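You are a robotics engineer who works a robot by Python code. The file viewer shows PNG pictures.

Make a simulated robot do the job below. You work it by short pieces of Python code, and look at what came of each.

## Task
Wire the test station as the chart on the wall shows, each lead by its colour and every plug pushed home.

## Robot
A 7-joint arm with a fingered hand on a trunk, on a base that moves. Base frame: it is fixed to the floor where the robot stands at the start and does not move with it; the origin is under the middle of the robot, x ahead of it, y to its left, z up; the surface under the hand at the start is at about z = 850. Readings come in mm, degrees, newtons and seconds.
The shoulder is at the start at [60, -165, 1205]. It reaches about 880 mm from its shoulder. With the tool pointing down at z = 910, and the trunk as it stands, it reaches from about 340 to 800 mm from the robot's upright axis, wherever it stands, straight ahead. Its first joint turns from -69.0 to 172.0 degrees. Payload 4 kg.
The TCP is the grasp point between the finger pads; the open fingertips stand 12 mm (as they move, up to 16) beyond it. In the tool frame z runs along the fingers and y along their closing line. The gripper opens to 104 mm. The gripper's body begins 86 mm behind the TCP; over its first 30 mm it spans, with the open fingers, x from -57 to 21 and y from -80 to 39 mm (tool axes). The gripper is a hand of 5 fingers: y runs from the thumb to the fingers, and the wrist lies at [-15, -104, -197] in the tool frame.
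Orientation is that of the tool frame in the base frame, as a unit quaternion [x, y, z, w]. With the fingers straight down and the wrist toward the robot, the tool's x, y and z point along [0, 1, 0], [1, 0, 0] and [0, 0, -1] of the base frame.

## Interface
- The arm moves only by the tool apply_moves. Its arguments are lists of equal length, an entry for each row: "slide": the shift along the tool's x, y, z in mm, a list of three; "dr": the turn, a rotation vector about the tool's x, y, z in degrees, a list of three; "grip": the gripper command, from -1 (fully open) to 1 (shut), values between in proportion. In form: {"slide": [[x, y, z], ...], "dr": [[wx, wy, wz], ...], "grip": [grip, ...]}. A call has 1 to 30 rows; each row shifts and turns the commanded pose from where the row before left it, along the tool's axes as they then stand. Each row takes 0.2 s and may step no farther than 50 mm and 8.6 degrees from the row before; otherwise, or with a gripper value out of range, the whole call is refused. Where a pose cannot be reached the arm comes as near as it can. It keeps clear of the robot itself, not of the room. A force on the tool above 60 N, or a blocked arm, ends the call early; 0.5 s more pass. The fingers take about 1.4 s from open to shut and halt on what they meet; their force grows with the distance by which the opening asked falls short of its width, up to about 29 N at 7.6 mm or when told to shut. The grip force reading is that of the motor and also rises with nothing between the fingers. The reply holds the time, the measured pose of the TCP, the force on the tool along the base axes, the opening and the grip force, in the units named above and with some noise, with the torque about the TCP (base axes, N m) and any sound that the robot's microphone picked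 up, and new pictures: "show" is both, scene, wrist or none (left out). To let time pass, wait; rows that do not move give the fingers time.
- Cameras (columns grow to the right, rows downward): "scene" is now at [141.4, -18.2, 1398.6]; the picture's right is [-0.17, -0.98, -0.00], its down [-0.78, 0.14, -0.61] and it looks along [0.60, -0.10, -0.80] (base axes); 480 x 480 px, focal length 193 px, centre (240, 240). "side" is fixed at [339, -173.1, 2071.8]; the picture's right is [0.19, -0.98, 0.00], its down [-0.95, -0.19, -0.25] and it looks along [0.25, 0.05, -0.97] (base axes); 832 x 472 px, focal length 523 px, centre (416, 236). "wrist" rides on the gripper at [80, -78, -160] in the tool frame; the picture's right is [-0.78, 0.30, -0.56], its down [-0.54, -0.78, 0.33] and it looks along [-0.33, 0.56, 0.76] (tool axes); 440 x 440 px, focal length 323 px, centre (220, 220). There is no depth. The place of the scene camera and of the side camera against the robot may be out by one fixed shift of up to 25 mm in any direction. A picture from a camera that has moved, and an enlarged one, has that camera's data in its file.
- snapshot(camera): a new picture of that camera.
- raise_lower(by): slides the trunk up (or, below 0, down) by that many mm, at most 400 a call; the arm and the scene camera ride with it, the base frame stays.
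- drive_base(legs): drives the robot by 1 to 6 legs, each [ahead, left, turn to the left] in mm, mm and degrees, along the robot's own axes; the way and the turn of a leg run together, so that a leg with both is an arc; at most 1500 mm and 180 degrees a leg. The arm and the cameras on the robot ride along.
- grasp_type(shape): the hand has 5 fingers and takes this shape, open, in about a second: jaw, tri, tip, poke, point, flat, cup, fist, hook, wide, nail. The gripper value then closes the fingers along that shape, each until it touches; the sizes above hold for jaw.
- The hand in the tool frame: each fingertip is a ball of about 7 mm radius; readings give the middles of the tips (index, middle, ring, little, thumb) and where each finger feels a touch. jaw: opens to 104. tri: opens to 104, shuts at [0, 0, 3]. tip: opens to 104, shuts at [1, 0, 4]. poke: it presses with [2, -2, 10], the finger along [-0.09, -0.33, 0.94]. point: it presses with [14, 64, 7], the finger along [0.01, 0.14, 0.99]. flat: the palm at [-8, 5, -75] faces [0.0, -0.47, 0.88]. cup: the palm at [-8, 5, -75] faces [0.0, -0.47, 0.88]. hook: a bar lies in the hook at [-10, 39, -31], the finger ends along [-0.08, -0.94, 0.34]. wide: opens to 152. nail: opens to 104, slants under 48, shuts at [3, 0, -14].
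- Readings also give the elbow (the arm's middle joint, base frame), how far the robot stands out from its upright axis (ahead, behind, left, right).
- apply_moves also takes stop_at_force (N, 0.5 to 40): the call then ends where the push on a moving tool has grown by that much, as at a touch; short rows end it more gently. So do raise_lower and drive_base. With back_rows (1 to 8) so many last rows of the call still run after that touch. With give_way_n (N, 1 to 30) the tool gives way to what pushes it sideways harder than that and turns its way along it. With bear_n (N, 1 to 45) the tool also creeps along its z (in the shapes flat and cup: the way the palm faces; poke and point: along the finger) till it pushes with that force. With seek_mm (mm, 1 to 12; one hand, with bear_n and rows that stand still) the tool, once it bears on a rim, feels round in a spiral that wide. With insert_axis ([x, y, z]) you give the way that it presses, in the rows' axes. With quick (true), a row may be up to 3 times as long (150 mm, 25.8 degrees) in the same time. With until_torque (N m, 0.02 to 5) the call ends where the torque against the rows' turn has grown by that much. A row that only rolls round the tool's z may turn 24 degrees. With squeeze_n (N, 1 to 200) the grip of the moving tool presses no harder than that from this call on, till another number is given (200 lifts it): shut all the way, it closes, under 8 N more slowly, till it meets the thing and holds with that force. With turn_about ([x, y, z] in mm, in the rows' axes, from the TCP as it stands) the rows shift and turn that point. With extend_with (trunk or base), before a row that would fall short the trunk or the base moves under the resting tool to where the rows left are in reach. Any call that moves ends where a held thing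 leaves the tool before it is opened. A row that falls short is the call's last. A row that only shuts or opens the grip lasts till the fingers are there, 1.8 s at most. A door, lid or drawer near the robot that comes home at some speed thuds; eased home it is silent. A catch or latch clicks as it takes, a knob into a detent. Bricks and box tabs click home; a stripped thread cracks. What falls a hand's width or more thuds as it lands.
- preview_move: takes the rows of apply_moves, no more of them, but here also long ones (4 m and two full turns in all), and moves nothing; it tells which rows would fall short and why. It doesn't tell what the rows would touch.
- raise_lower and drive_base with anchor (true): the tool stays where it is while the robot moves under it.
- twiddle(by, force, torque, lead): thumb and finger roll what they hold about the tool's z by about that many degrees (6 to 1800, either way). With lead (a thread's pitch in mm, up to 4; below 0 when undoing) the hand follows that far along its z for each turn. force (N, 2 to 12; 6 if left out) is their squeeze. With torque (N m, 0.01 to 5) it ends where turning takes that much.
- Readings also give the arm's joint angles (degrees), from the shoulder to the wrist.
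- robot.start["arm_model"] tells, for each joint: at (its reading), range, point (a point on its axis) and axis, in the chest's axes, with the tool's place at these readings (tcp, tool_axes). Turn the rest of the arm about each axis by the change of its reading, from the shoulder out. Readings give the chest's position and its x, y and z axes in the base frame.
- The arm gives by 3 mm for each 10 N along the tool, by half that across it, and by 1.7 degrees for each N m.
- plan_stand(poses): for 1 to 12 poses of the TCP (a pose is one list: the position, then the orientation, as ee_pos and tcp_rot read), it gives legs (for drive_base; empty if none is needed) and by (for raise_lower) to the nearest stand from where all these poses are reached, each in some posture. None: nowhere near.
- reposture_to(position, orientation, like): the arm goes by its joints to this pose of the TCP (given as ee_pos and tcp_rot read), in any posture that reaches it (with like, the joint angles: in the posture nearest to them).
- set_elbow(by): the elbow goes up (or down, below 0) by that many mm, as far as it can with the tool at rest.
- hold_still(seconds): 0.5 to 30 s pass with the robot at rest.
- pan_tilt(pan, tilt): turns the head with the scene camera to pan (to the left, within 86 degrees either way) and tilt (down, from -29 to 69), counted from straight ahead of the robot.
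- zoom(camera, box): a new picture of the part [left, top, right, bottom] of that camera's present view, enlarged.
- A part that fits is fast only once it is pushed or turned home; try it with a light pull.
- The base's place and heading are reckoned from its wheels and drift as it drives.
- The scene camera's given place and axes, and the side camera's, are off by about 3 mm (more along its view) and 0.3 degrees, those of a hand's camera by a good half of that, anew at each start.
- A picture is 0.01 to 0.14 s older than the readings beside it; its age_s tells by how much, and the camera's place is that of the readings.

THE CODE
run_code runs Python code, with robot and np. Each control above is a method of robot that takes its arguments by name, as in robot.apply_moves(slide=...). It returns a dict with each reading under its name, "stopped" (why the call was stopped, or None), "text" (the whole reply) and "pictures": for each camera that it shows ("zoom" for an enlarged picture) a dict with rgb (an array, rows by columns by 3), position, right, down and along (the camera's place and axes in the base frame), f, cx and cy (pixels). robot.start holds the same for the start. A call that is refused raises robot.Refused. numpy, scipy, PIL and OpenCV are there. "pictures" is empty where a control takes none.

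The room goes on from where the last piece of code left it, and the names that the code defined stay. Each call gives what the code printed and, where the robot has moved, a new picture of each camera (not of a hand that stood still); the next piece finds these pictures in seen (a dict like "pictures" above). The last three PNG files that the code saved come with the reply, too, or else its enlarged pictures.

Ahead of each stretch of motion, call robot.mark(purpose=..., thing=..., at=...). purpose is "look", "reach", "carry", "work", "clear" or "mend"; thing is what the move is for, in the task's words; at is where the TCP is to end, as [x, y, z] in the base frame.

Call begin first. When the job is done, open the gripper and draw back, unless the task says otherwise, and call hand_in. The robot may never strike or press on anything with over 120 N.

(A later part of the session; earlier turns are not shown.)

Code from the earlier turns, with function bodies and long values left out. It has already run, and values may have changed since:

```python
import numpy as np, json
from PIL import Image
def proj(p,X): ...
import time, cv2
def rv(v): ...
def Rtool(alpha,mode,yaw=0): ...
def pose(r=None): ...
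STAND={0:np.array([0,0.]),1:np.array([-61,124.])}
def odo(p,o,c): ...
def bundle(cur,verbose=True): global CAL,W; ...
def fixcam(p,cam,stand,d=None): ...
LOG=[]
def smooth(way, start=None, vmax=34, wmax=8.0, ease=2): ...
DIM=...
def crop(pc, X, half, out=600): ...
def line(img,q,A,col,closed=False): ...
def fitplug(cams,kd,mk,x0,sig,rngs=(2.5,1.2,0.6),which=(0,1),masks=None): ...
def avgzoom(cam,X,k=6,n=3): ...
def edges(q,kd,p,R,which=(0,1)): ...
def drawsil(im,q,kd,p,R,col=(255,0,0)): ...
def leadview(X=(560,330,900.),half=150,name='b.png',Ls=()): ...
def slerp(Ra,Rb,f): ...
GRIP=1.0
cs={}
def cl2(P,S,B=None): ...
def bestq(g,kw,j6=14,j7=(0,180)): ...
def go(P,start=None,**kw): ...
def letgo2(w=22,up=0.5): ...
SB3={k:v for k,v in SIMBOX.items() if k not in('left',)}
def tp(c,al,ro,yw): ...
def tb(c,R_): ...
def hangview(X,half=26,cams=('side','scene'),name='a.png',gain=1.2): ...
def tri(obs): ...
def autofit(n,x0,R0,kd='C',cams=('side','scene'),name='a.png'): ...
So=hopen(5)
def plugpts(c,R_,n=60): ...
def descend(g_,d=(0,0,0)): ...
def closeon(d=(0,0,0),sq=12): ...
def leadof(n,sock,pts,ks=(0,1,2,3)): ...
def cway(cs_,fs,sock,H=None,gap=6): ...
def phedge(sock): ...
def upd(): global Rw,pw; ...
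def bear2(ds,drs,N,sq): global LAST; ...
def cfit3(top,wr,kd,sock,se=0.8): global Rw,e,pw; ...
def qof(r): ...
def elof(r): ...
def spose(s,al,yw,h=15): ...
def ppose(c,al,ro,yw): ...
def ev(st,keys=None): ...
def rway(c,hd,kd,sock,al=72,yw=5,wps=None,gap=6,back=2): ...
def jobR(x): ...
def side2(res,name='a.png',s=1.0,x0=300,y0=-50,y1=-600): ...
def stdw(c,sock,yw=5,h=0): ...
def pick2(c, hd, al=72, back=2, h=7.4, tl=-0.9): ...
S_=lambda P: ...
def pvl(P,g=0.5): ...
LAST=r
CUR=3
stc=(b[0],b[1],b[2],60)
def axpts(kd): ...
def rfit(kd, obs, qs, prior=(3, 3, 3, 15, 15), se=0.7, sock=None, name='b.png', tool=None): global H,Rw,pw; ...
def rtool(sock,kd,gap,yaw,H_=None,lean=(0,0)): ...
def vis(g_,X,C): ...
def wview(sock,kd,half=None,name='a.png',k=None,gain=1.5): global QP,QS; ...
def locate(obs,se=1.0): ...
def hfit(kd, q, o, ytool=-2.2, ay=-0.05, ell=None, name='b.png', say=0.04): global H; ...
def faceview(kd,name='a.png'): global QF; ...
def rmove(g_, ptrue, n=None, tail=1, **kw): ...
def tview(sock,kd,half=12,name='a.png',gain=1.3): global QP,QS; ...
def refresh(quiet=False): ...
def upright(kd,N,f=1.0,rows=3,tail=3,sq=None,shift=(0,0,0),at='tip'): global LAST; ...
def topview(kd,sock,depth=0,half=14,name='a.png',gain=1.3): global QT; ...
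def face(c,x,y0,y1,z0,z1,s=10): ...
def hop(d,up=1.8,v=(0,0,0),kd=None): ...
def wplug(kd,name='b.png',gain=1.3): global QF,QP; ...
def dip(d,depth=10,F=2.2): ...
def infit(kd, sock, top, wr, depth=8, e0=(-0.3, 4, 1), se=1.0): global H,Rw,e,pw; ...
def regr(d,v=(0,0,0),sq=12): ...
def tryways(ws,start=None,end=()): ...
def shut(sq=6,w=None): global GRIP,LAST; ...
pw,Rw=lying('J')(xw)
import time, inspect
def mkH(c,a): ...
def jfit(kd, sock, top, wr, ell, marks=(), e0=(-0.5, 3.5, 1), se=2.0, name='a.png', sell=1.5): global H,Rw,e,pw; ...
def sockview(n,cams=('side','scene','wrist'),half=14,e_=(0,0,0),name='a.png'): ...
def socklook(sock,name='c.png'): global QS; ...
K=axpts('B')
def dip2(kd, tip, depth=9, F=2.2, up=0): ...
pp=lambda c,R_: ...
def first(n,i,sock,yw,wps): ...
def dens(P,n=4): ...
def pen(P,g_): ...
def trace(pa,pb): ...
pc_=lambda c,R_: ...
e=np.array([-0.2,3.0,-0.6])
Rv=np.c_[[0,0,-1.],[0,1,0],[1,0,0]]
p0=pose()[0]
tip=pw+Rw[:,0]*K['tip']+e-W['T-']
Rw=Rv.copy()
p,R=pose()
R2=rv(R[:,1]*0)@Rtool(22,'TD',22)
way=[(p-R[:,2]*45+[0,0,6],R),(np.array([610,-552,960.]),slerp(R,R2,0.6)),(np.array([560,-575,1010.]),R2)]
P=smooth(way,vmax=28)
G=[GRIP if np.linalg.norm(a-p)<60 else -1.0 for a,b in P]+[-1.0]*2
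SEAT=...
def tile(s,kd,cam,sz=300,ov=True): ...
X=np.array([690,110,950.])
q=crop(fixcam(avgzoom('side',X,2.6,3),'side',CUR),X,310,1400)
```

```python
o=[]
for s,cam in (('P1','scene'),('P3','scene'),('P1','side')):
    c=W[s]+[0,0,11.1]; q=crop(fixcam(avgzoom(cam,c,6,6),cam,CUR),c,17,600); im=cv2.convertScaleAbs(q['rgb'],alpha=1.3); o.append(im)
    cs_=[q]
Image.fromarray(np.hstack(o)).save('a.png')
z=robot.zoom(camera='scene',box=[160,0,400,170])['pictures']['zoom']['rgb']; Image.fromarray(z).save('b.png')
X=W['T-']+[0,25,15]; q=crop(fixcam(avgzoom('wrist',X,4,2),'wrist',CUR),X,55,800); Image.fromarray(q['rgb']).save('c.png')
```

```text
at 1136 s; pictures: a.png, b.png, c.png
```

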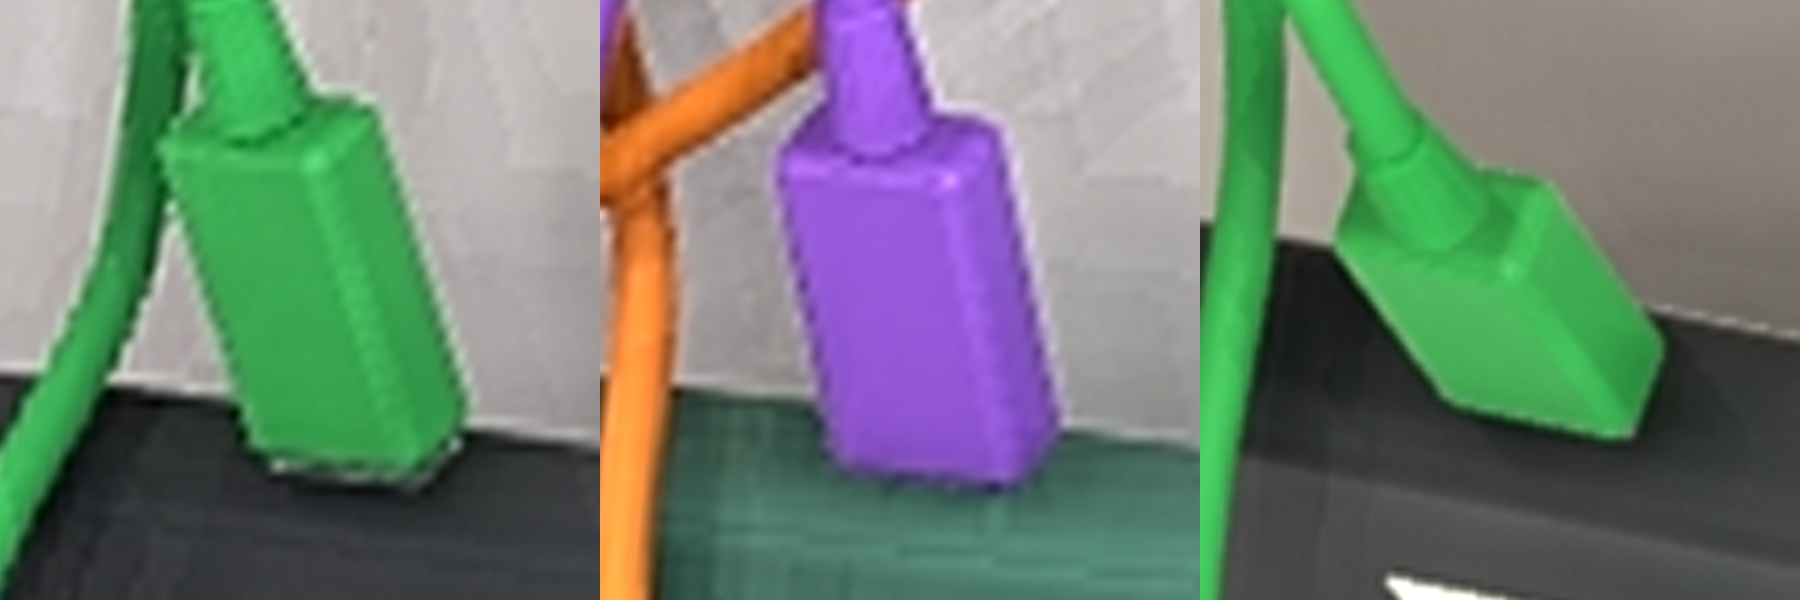

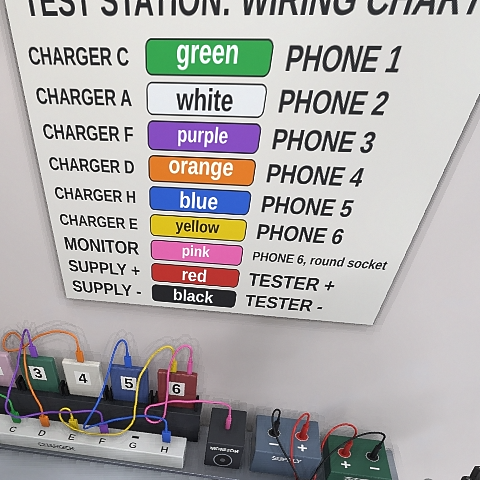

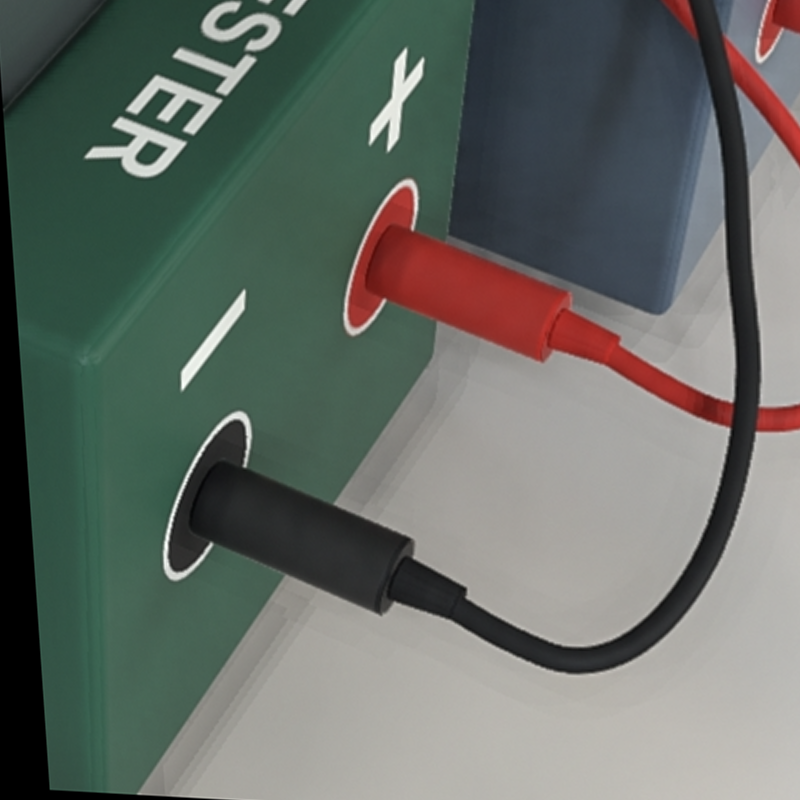

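```python
QQ={}
for s in ('P1','P2','P3','P4','P5','P6'):
    c=W[s]+[0,0,11.1]; QQ[s]=[fixcam(avgzoom(cam,c,6,5),cam,CUR) for cam in ('scene','side')]
o=[]
for s in QQ:
    c=W[s]+[0,0,11.0]; q=crop(QQ[s][0],c,20,600); im=cv2.convertScaleAbs(q['rgb'],alpha=1.3); drawsil(im,q,'C',c,Rv,col=(0,255,255))
    for dx in (-6,6): line(im,q,[W[s]+[dx,-28,0],W[s]+[dx,-12,0]],(255,0,0)); line(im,q,[W[s]+[dx,12,0],W[s]+[dx,28,0]],(255,0,0))
    o.append(im)
Image.fromarray(np.vstack([np.hstack(o[:3]),np.hstack(o[3:])])).save('a.png')
```

```text
at 1211 s; pictures: a.png
```

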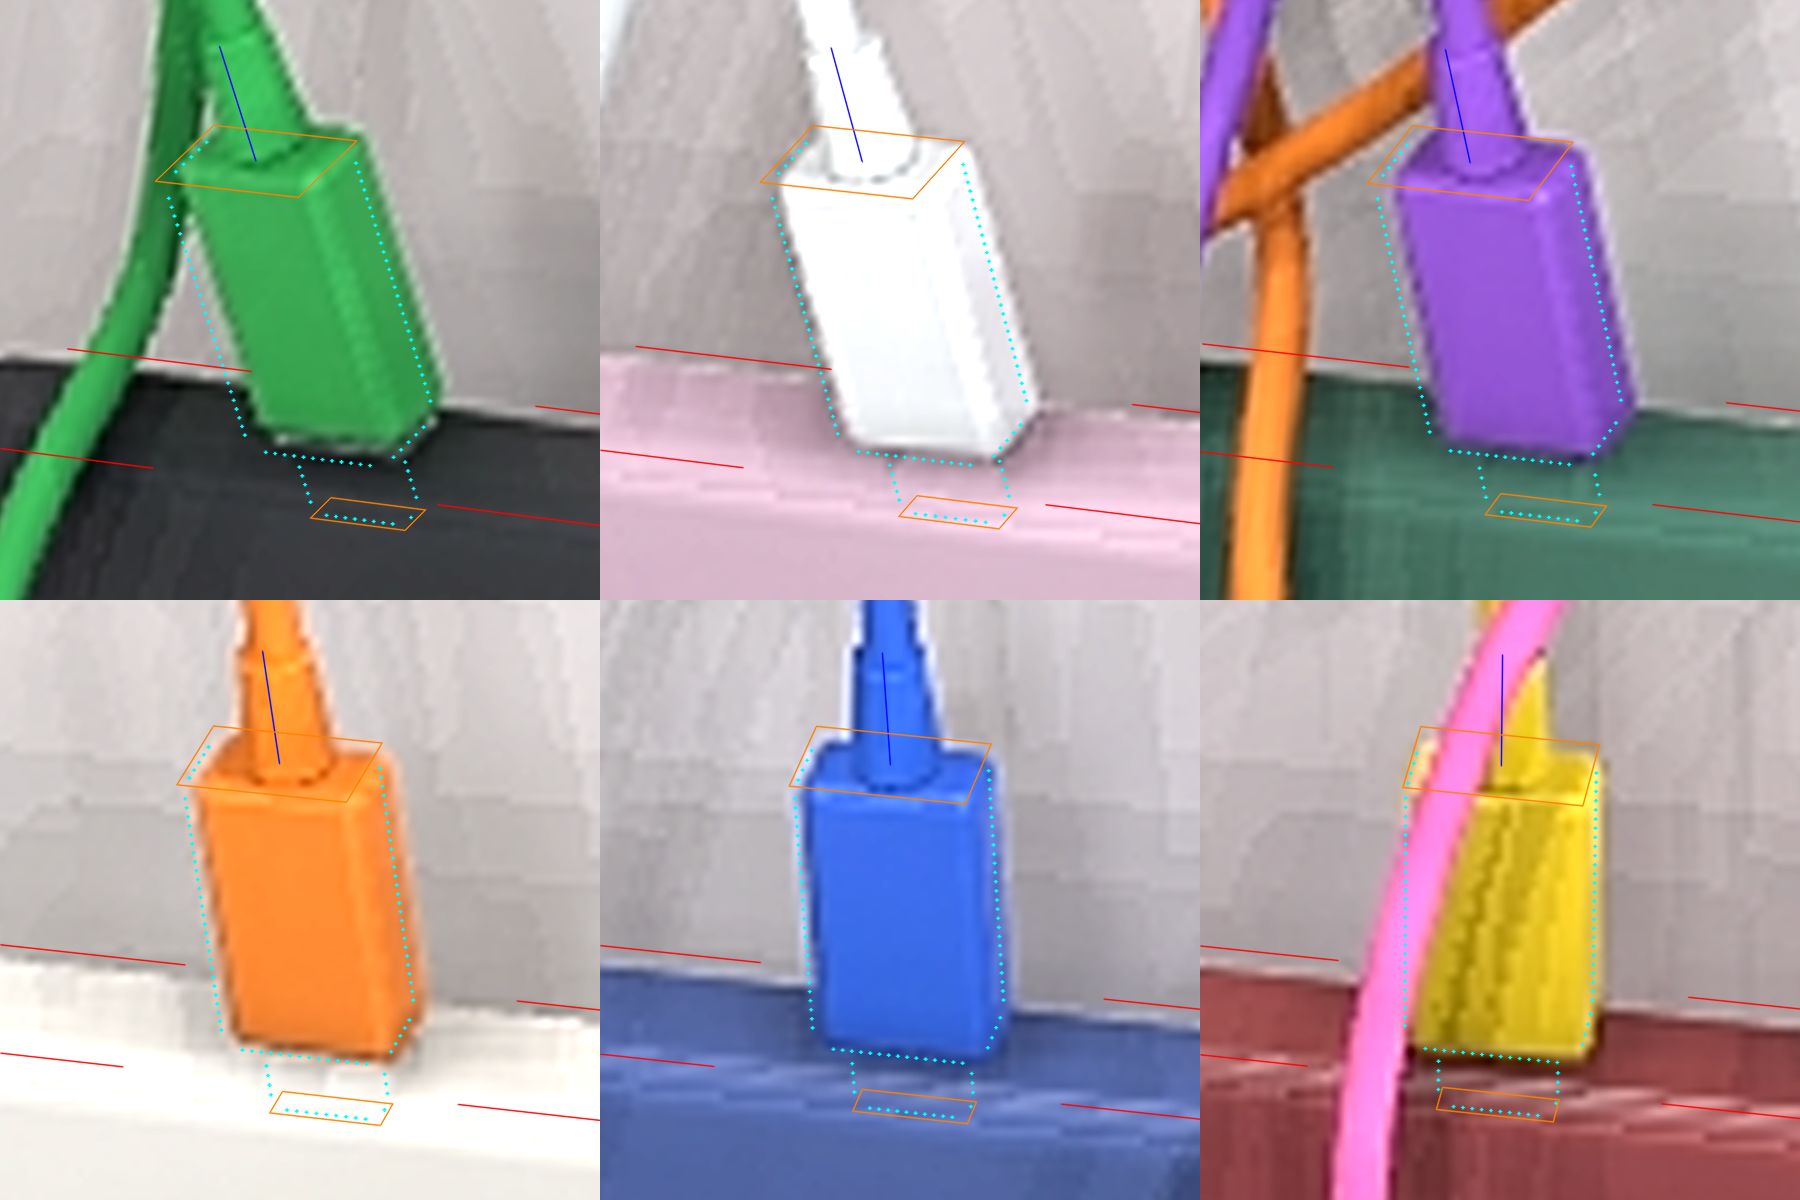

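```python
import os,glob,re
for i,r_ in enumerate(LOG):
    if 'heard' in r_['text']: print(i,r_['clock'],r_['ee_pos'],r_['ft_force'],re.findall('heard: .*',r_['text']))
fs=sorted(glob.glob('*.png'),key=os.path.getmtime); print(len(fs),fs[:5],fs[-8:],os.getcwd())
print(STAND, stc)
```

```text
26 52.0 [670.4, 320.9, 901.2] [2.0, -0.3, 16.2] ['heard: snap']
39 66.5 [671.1, 319.8, 911.6] [-0.2, -0.5, 1.5] ['heard: pop']
54 86.1 [669.6, 318.0, 902.2] [0.8, -0.1, 17.2] ['heard: snap']
143 217.1 [731.5, 235.3, 1024.0] [0.8, -1.1, 16.0] ['heard: snap']
162 264.9 [670.2, 133.0, 908.6] [-1.4, -1.8, 16.8] ['heard: snap']
169 283.4 [708.2, 64.1, 1031.0] [-0.3, -0.6, 0.3] ['heard: thud']
215 363.9 [731.8, 50.1, 1018.4] [-0.2, 0.3, 4.9] ['heard: snap']
232 396.1 [673.2, 195.1, 905.6] [-0.5, -1.0, 3.1] ['heard: snap']
276 482.4 [733.6, 331.1, 1023.2] [0.5, 3.6, 12.5] ['heard: snap']
297 536.5 [674.5, 68.0, 907.3] [-1.2, 1.0, 3.9] ['heard: snap']
320 603.9 [672.0, 5.0, 906.3] [-0.9, 0.5, 14.6] ['heard: snap']
334 641.7 [547.9583869684227, -128.10946876768259, 861.4962386456566] [-0.3, 0.5, 0.7] ['heard: thud']
343 684.8 [671.7, -119.0, 905.7] [0.5, 0.7, 14.0] ['heard: snap']
357 715.8 [734.7, 146.7, 1030.9] [-0.8, 0.6, 12.3] ['heard: snap']
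372 745.5 [732.3, -35.2, 1030.9] [-1.7, -0.5, 12.0] ['heard: snap']
386 775.1 [731.5, -119.7, 1030.5] [0.4, -1.5, 11.4] ['heard: snap']
409 823.6 [698.4781076329414, -225.1605255132295, 935.8229003145809] [-1.0, 0.2, 12.1] ['heard: snap']
426 855.3 [733.6126467116314, -138.68908978384178, 1030.1797557199732] [-1.1, 0.6, 11.8] ['heard: snap']
438 885.1 [703.8993396917774, -316.30974274319937, 930.4449326503067] [0.8, -1.4, 16.5] ['heard: snap']
448 912.0 [702.7473217524789, -367.4923135953309, 933.218438422225] [-0.1, -0.4, 13.8] ['heard: snap']
458 934.7 [700.8889601665785, -453.66514847999895, 902.6651984115331] [-0.3, 0.4, 14.7] ['heard: snap']
471 961.5 [705.2694447136704, -505.03837807653844, 908.5090260602162] [-0.5, -0.4, 13.8] ['heard: snap']
5 ['t.png', 'd.png', 'b.png', 'c.png', 'a.png'] ['t.png', 'd.png', 'b.png', 'c.png', 'a.png'] /workdir/runs/start0
{0: array([0., 0.]), 1: array([-61., 124.]), 2: array([-158.,   88.]), 3: array([  12.4, -246.6])} (12.4, -246.6, 20.7, 60)
at 1211 s; pictures: none, as the robot has not moved
```

```python
for i in range(270,283):
    r_=LOG[i]; print(i,r_['clock'],np.round(r_['ee_pos'],1),r_['tcp_rot'] and np.round(r_['tcp_rot'],3),r_['ft_force'],r_['gripper_width'],r_['finger_force'],r_.get('joint_angles') or re.findall('joint angles: (.*)',r_['text']),re.findall('heading: (.*)',r_['text']),list(r_['pictures']))
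for i in (143,144,145,215,216,217,218): 
    r_=LOG[i]; print(i,r_['clock'],np.round(r_['ee_pos'],1),r_['ft_force'],r_['gripper_width'],r_['finger_force'])
def ispic(v): return isinstance(v,dict) and 'rgb' in v and 'position' in v
found=[]
for k,v in list(globals().items()):
    items=[(k,v)] if ispic(v) else ([(k+'['+repr(a)+']',b) for a,b in v.items() if ispic(b)] if isinstance(v,dict) else ([(k+'[%d]'%a,b) for a,b in enumerate(v) if ispic(b)] if isinstance(v,(list,tuple)) else []))
    for n_,q in items:
        try:
            uv=proj(q,W['P1']+[0,0,11]); h_,w_=q['rgb'].shape[:2]; dist=np.linalg.norm(W['P1']-q['position'])
            if 0<uv[0]<w_ and 0<uv[1]<h_ and q['f']/dist>1: found.append((n_,round(q['f']/dist,1),np.round(q['position']).tolist()))
        except Exception as ex: pass
print(found[:60])
```

```text
270 473.0 [ 732.4  331.8 1025.8] [0.02 0.78 0.11 0.62] [0.5, 4.0, 9.8] 4.5 13.9 ['[66.8, 24.3, -42.4, 76.3, -142.7, 32.5, 123.7]'] ['[-61.0, 124.5, 20.3]'] []
271 474.1 [ 732.   330.5 1027.1] [0.02 0.78 0.1  0.62] [-0.7, 0.0, 3.7] 5.3 4.9 ['[66.9, 24.1, -42.3, 76.4, -142.9, 33.2, 123.7]'] ['[-61.0, 124.4, 20.3]'] []
272 476.1 [ 732.2  331.  1027.3] [0.02 0.78 0.1  0.61] [-0.2, -0.1, 0.6] 19.2 0.1 ['[67.0, 24.1, -42.2, 76.5, -143.0, 33.6, 123.7]'] ['[-61.0, 124.4, 20.3]'] []
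273 478.0 [ 735.4  331.6 1028.9] [0.03 0.78 0.06 0.62] [0.5, -0.1, 0.4] 19.3 0.1 ['[73.4, 27.0, -53.9, 76.1, -148.7, 34.1, 136.9]'] ['[-61.0, 124.4, 20.3]'] []
274 479.2 [ 735.7  331.2 1032.2] [0.03 0.78 0.07 0.62] [-0.2, 0.5, 1.1] 19.3 0.1 ['[73.7, 27.0, -53.8, 76.1, -148.2, 34.4, 136.5]'] ['[-61.0, 124.4, 20.3]'] []
275 480.5 [ 735.8  331.2 1032.1] [0.03 0.78 0.06 0.62] [-1.1, -0.6, -0.5] 7.7 17.9 ['[73.8, 27.0, -53.8, 76.1, -148.1, 34.4, 136.5]'] ['[-61.0, 124.4, 20.3]'] []
276 482.4 [ 733.6  331.1 1023.2] [0.03 0.78 0.07 0.62] [0.5, 3.6, 12.5] 6.3 20.2 ['[71.8, 26.9, -53.0, 76.1, -149.6, 33.0, 136.7]'] ['[-61.0, 124.4, 20.3]'] []
277 483.2 [ 732.5  331.  1022.8] [0.03 0.78 0.07 0.62] [0.0, 0.2, 4.5] 5.9 5.0 ['[72.0, 26.8, -52.7, 76.4, -149.5, 33.9, 136.4]'] ['[-60.9, 124.4, 20.3]'] []
278 485.7 [ 734.2  331.8 1024.6] [0.03 0.78 0.06 0.62] [-1.1, 0.3, 1.2] 22.9 0.0 ['[72.2, 26.8, -52.8, 76.5, -149.2, 34.2, 136.2]'] ['[-61.0, 124.4, 20.3]'] []
279 487.8 [ 629.4  300.4 1045.1] [-0.06  0.82  0.07  0.57] [-0.2, 0.4, 0.1] 22.6 0.1 ['[74.3, 38.6, -52.4, 99.2, -132.2, 49.5, 134.2]'] ['[-61.0, 124.4, 20.3]'] []
280 497.9 [558.8 -73.8 864.1] [ 0.98 -0.11  0.17  0.03] [1.1, 0.2, -0.4] 24.1 0.1 ['[89.9, 42.2, -112.9, 70.0, -115.4, 95.1, -18.7]'] ['[-158.1, 88.3, 20.5]'] []
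281 500.1 [557.4 -72.5 843.7] [ 0.98 -0.11  0.17  0.03] [-0.4, -0.5, 1.4] 24.5 0.0 ['[87.8, 41.5, -113.1, 69.1, -115.9, 93.5, -17.6]'] ['[-158.1, 88.3, 20.5]'] []
282 501.6 [556.7 -72.7 842.7] [ 0.98 -0.11  0.17  0.03] [-1.1, 0.3, 1.4] 13.1 7.4 ['[87.7, 41.5, -113.1, 69.0, -115.9, 93.4, -17.6]'] ['[-158.1, 88.3, 20.5]'] []
143 217.1 [ 731.5  235.3 1024. ] [0.8, -1.1, 16.0] 6.3 23.8
144 217.8 [ 731.2  236.  1026.2] [0.7, 0.0, 4.2] 6.2 23.4
145 219.1 [ 731.6  237.8 1025.1] [-0.9, -0.2, 0.9] 27.0 0.0
215 363.9 [ 731.8   50.1 1018.4] [-0.2, 0.3, 4.9] 5.6 24.1
216 364.5 [ 732.    50.1 1018.8] [-0.9, 0.2, 3.2] 5.5 23.6
217 366.2 [ 731.8   49.6 1020.3] [0.3, 0.1, -0.3] 25.2 0.0
218 367.6 [ 676.3   47.9 1031.6] [1.1, 0.1, -0.3] 24.8 0.1
[('s1', np.float64(1.2), [141.0, -18.0, 1399.0]), ('SIDE0', np.float64(2.5), [339.0, -173.0, 2072.0]), ('SCENE0', np.float64(1.5), [141.0, -18.0, 1399.0]), ('SIDEc', np.float64(2.6), [336.0, -166.0, 2060.0]), ('SCENEc', np.float64(1.5), [138.0, -6.0, 1388.0]), ('SIDE1', np.float64(2.5), [339.0, -173.0, 2072.0]), ('SCENE1', np.float64(1.6), [76.0, 157.0, 1270.0]), ('WR1', np.float64(2.8), [198.0, 300.0, 1243.0]), ('S1c', np.float64(2.6), [336.0, -166.0, 2060.0]), ('SIDEk', np.float64(2.6), [333.0, -166.0, 2066.0]), ('SCk', np.float64(1.6), [68.0, 168.0, 1264.0]), ('SC0k', np.float64(1.5), [134.0, -6.0, 1393.0]), ('S0k', np.float64(2.6), [333.0, -166.0, 2066.0]), ('cw2', np.float64(13.9), [567.0, 227.0, 1014.0]), ('cams[0]', np.float64(2.6), [333.0, -166.0, 2066.0]), ('cams[1]', np.float64(1.6), [69.0, 169.0, 1261.0]), ('cs_[0]', np.float64(17.5), [335.0, -161.0, 2065.0])]
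at 1211 s; pictures: none, as the robot has not moved
```

```python
for s in ('A','C','D','E','F','H'):
    c=W[s]+[0,0,13]; QQ[s]=[fixcam(avgzoom(cam,c,6,2),cam,CUR) for cam in ('scene','side')]
o=[]
for s in QQ:
    kd='C' if s[0]=='P' else 'A'; c0_=W[s]+[0,0,DIM[kd]['L']/2]
    mk=lambda x,c0_=c0_:(c0_+x[:3],rv(np.radians([x[3],x[4],0]))@Rv)
    x,fr,Qs=fitplug(QQ[s],kd,mk,np.zeros(5),np.array([3,3,3,1.5,1.5]),rngs=(1.5,0.9,0.6),which=(0,)); print(s,x.round(2),round(fr,2))
    if kd=='A':
        q=crop(QQ[s][0],c0_,22,600); im=cv2.convertScaleAbs(q['rgb'],alpha=1.1); drawsil(im,q,kd,c0_,Rv,col=(0,255,255)); o.append(im)
Image.fromarray(np.vstack([np.hstack(o[:3]),np.hstack(o[3:])])).save('a.png')
```

```text
P1 [ 0.01 -0.13  0.8  -0.83  0.18] 0.86
P2 [-0.5  -1.26  1.15  0.19 -0.49] 0.73
P3 [-0.4  -1.27  1.33  1.08 -0.06] 0.74
P4 [-0.39 -0.79  0.31  0.73 -1.57] 0.86
P5 [-0.18 -0.34 -1.12 -0.49  1.26] 0.69
P6 [-0.33 -0.37  0.29 -0.21 -1.34] 0.8
A [-0.8  -1.67  2.14  0.04 -1.42] 0.72
C [-0.05 -1.09  0.88  0.96  0.34] 0.69
D [-0.3  -1.11  0.81  2.19 -0.63] 0.68
E [-0.44 -0.33  1.29  1.01 -0.92] 0.74
F [ 0.22  0.32 -0.92 -2.05  0.82] 0.62
H [-0.    0.01  0.44 -1.3  -0.08] 0.89
at 1242 s; pictures: a.png
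```

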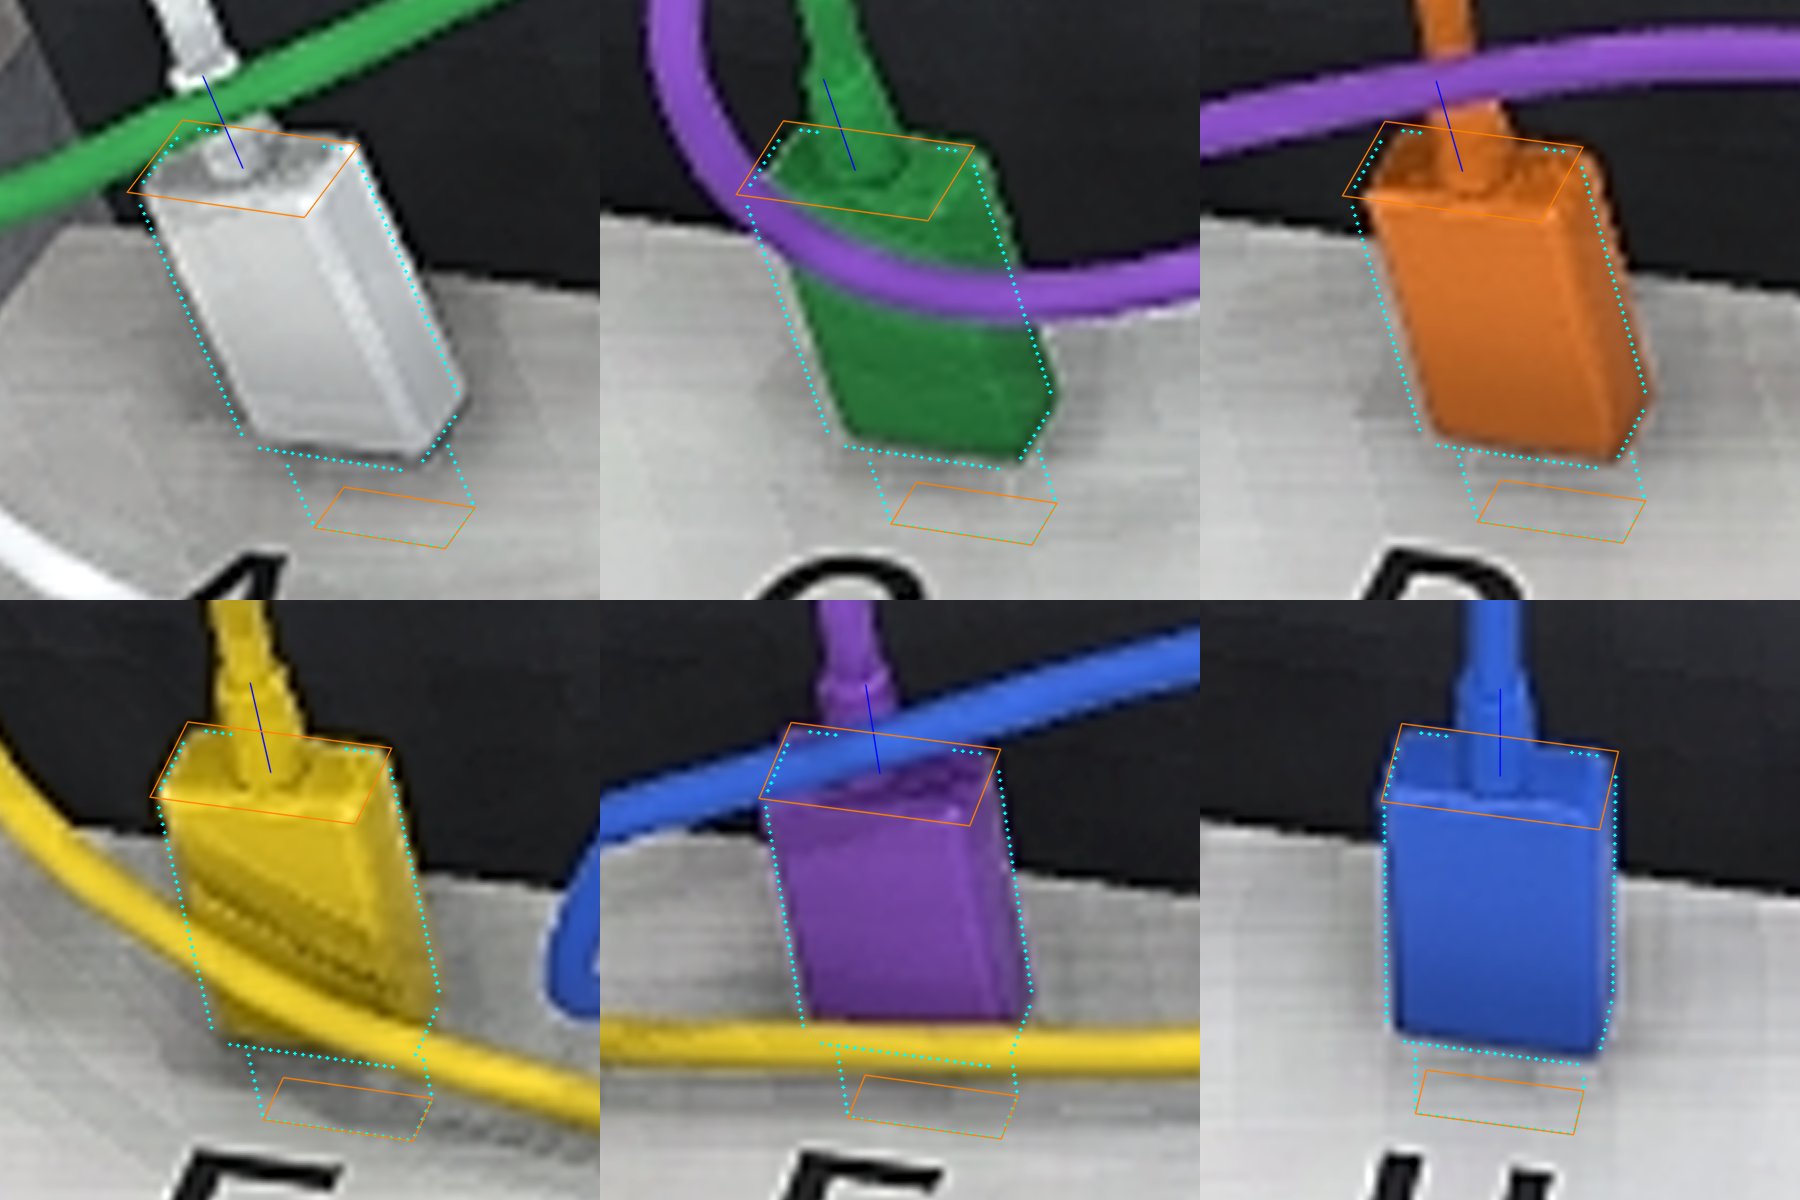

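```python
for i in (276,279): print([l for l in LOG[i]['text'].split('\n') if any(k in l for k in ('chest pos','trunk','elbow','heading','stands out','head pan','tcp_rot','touch','fingertips'))])
print([l for l in LAST['text'].split('\n') if any(k in l for k in ('chest pos','trunk','elbow','heading','stands out','head pan'))])
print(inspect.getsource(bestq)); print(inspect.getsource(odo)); print(CAL['odo'],CAL['sx']); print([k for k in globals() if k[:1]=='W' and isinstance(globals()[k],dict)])
leadview((680,300,980),130)
```

```text
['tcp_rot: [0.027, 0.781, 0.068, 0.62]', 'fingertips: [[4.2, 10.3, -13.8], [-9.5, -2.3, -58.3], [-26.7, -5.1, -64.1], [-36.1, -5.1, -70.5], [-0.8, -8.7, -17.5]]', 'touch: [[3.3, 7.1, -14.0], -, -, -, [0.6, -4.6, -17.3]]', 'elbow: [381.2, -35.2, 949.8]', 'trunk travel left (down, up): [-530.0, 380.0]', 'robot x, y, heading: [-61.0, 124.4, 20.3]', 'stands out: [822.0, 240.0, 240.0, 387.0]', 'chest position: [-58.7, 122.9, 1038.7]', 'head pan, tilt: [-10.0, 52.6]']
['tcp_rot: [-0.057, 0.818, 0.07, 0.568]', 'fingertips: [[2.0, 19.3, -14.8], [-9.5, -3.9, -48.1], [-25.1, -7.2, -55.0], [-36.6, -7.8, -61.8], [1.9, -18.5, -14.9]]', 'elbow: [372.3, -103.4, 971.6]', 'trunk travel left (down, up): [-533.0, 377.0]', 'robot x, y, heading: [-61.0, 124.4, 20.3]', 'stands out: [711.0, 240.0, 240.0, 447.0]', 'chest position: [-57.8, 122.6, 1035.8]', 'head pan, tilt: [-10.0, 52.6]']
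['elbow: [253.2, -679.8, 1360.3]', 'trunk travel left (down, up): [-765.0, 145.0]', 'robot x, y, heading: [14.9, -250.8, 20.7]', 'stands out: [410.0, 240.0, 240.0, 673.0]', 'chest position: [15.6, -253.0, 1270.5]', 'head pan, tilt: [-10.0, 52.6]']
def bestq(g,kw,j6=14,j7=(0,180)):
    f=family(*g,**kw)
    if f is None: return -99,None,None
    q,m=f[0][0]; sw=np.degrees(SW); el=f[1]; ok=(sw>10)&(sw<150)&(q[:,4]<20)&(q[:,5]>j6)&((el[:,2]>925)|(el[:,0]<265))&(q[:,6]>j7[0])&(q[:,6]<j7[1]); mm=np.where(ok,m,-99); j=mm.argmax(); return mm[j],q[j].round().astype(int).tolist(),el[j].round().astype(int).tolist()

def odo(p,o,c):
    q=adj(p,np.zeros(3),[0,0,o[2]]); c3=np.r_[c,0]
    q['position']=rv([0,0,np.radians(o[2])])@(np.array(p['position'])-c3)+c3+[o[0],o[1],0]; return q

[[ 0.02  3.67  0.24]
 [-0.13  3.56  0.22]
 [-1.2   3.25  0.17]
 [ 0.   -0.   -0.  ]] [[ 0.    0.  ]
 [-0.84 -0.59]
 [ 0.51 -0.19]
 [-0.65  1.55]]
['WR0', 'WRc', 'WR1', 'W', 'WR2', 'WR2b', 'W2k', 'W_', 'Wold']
at 1246 s; pictures: b.png
```

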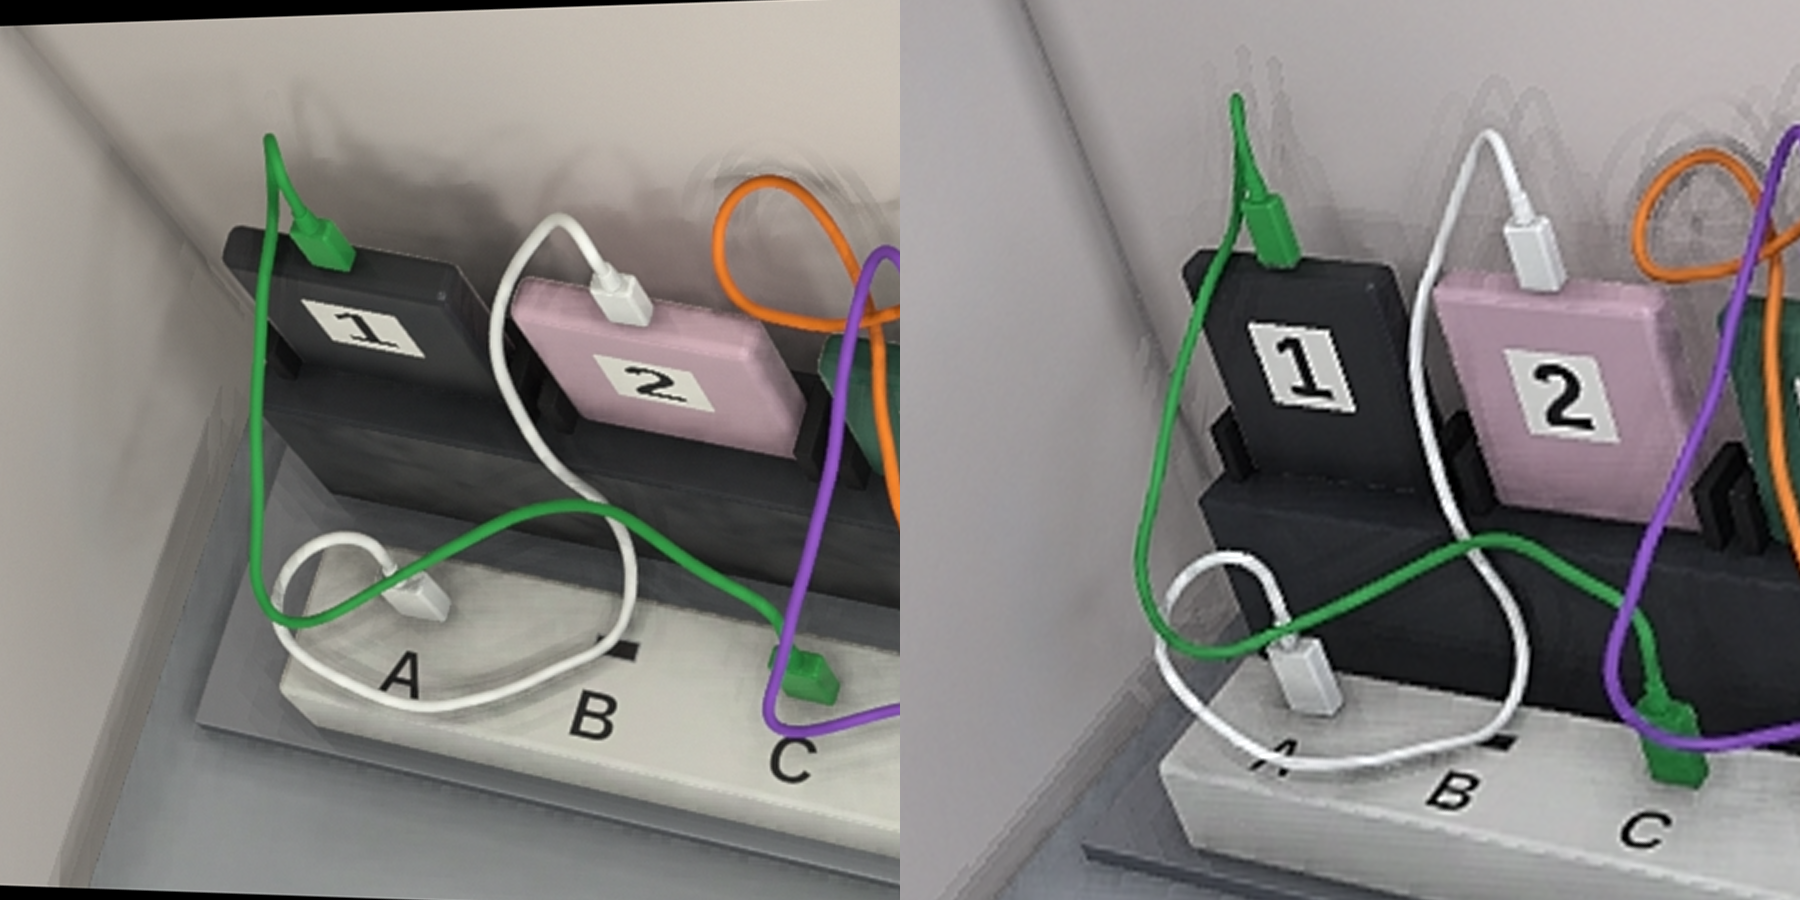

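```python
import time
print(CAL, STAND)
print({k:np.round(v,1).tolist() for k,v in W.items()})
print(DIM)
Image.fromarray(np.hstack([cs['sideq']['rgb'],cs['sceneq']['rgb']])).save('b.png')
s=robot.snapshot(camera='scene')['pictures']['scene']; s2=robot.snapshot(camera='side')['pictures']['side']
Image.fromarray(cv2.resize(s2['rgb'],None,fx=2,fy=2,interpolation=cv2.INTER_CUBIC)).save('a.png')
Image.fromarray(cv2.resize(s['rgb'],None,fx=2,fy=2,interpolation=cv2.INTER_CUBIC)).save('c.png')
```

```text
{'g': array([   0.21,  657.11,  327.3 ,  894.66,   63.08,  719.17,  337.3 , 1015.81,   92.12, -115.3 , -145.33,  684.17, -228.4 ,  925.64,  691.16, -317.66,  920.4 ,
        691.24, -457.84,  890.08,   52.04]), 'sh': array([-5.72,  9.13, -6.68]), 'side': array([ 2.06, -0.  ,  0.48,  0.09, -0.01, -0.07]), 'scene': array([-2.64,  0.67, -1.06, -0.21, -0.3 ,  0.24]), 'wrist': array([ 1.02,  0.96, -5.28,  0.03,  0.04, -0.04]), 'odo': array([[ 0.02,  3.67,  0.24],
       [-0.13,  3.56,  0.22],
       [-1.2 ,  3.25,  0.17],
       [ 0.  , -0.  , -0.  ]]), 'sx': array([[ 0.  ,  0.  ],
       [-0.84, -0.59],
       [ 0.51, -0.19],
       [-0.65,  1.55]]), 'v': array([[ 0.02, -0.  ,  0.  ,  0.01, -0.  , -0.  ],
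       [-0.02, -0.  , -0.01, -0.  ,  0.  ,  0.02],
       [-0.12,  0.06,  0.14, -0.07, -0.03, -0.05],
       [ 0.  ,  0.01, -0.01, -0.  ,  0.01,  0.02],
       [ 0.01, -0.02, -0.02,  0.02,  0.01,  0.01],
       [ 0.15, -0.18,  0.16,  0.05,  0.02, -0.02],
       [-0.15,  0.26, -0.27, -0.04, -0.04,  0.  ],
       [ 0.11,  0.02,  0.04, -0.01,  0.02,  0.02],
       [-0.01,  0.  , -0.  , -0.  , -0.  , -0.  ],
       [-0.01,  0.01, -0.  , -0.  , -0.  , -0.  ],
       [ 0.01, -0.01, -0.03, -0.01,  0.01,  0.02],
       [ 0.01, -0.01,  0.01,  0.01, -0.01, -0.  ],
       [-0.02,  0.01,  0.01, -0.01, -0.02, -0.01],
       [ 0.04, -0.1 , -0.08,  0.08,  0.01,  0.02]])} {0: array([0., 0.]), 1: array([-61., 124.]), 2: array([-158.,   88.]), 3: array([  12.4, -246.6])}
{'A': [655.9, 327.2, 894.7], 'B': [656.1, 264.1, 894.7], 'C': [656.4, 201.1, 894.7], 'D': [656.6, 138.0, 894.7], 'E': [656.8, 74.9, 894.7], 'F': [657.1, 11.8, 894.7], 'G': [657.3, -51.2, 894.7], 'H': [657.5, -114.3, 894.7], 'P1': [717.9, 337.4, 1015.8], 'P2': [718.3, 245.3, 1015.8], 'P3': [718.6, 153.2, 1015.8], 'P4': [718.9, 61.1, 1015.8], 'P5': [719.3, -31.0, 1015.8], 'P6': [719.6, -115.2, 1015.8], 'J6': [719.7, -145.2, 1015.8], 'MON': [685.0, -228.4, 925.6], 'S-': [692.3, -317.6, 920.4], 'S+': [692.5, -369.7, 920.4], 'T+': [692.9, -457.8, 890.1], 'T-': [693.1, -509.8, 890.1]}
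{'A': {'L': 26, 'W': 16, 'T': 8, 'l': 9, 'w': 12, 't': 4.5, 'r': 1.2, 'rm': 0.1}, 'C': {'L': 22, 'W': 12, 'T': 7, 'l': 6.2, 'w': 8.0, 't': 2.5, 'r': 1.2, 'rm': 0.8}, 'B': {'L': 28, 'W': 10.5, 'T': 10.5, 'l': 15.5, 'w': 4, 't': 4, 'r': 0, 'rm': 0}, 'J': {'L': 24.5, 'W': 9.0, 'T': 9.0, 'l': 13.5, 'w': 3.5, 't': 3.5, 'r': 0, 'rm': 0}}
at 1248 s; pictures: b.png, a.png, c.png
```

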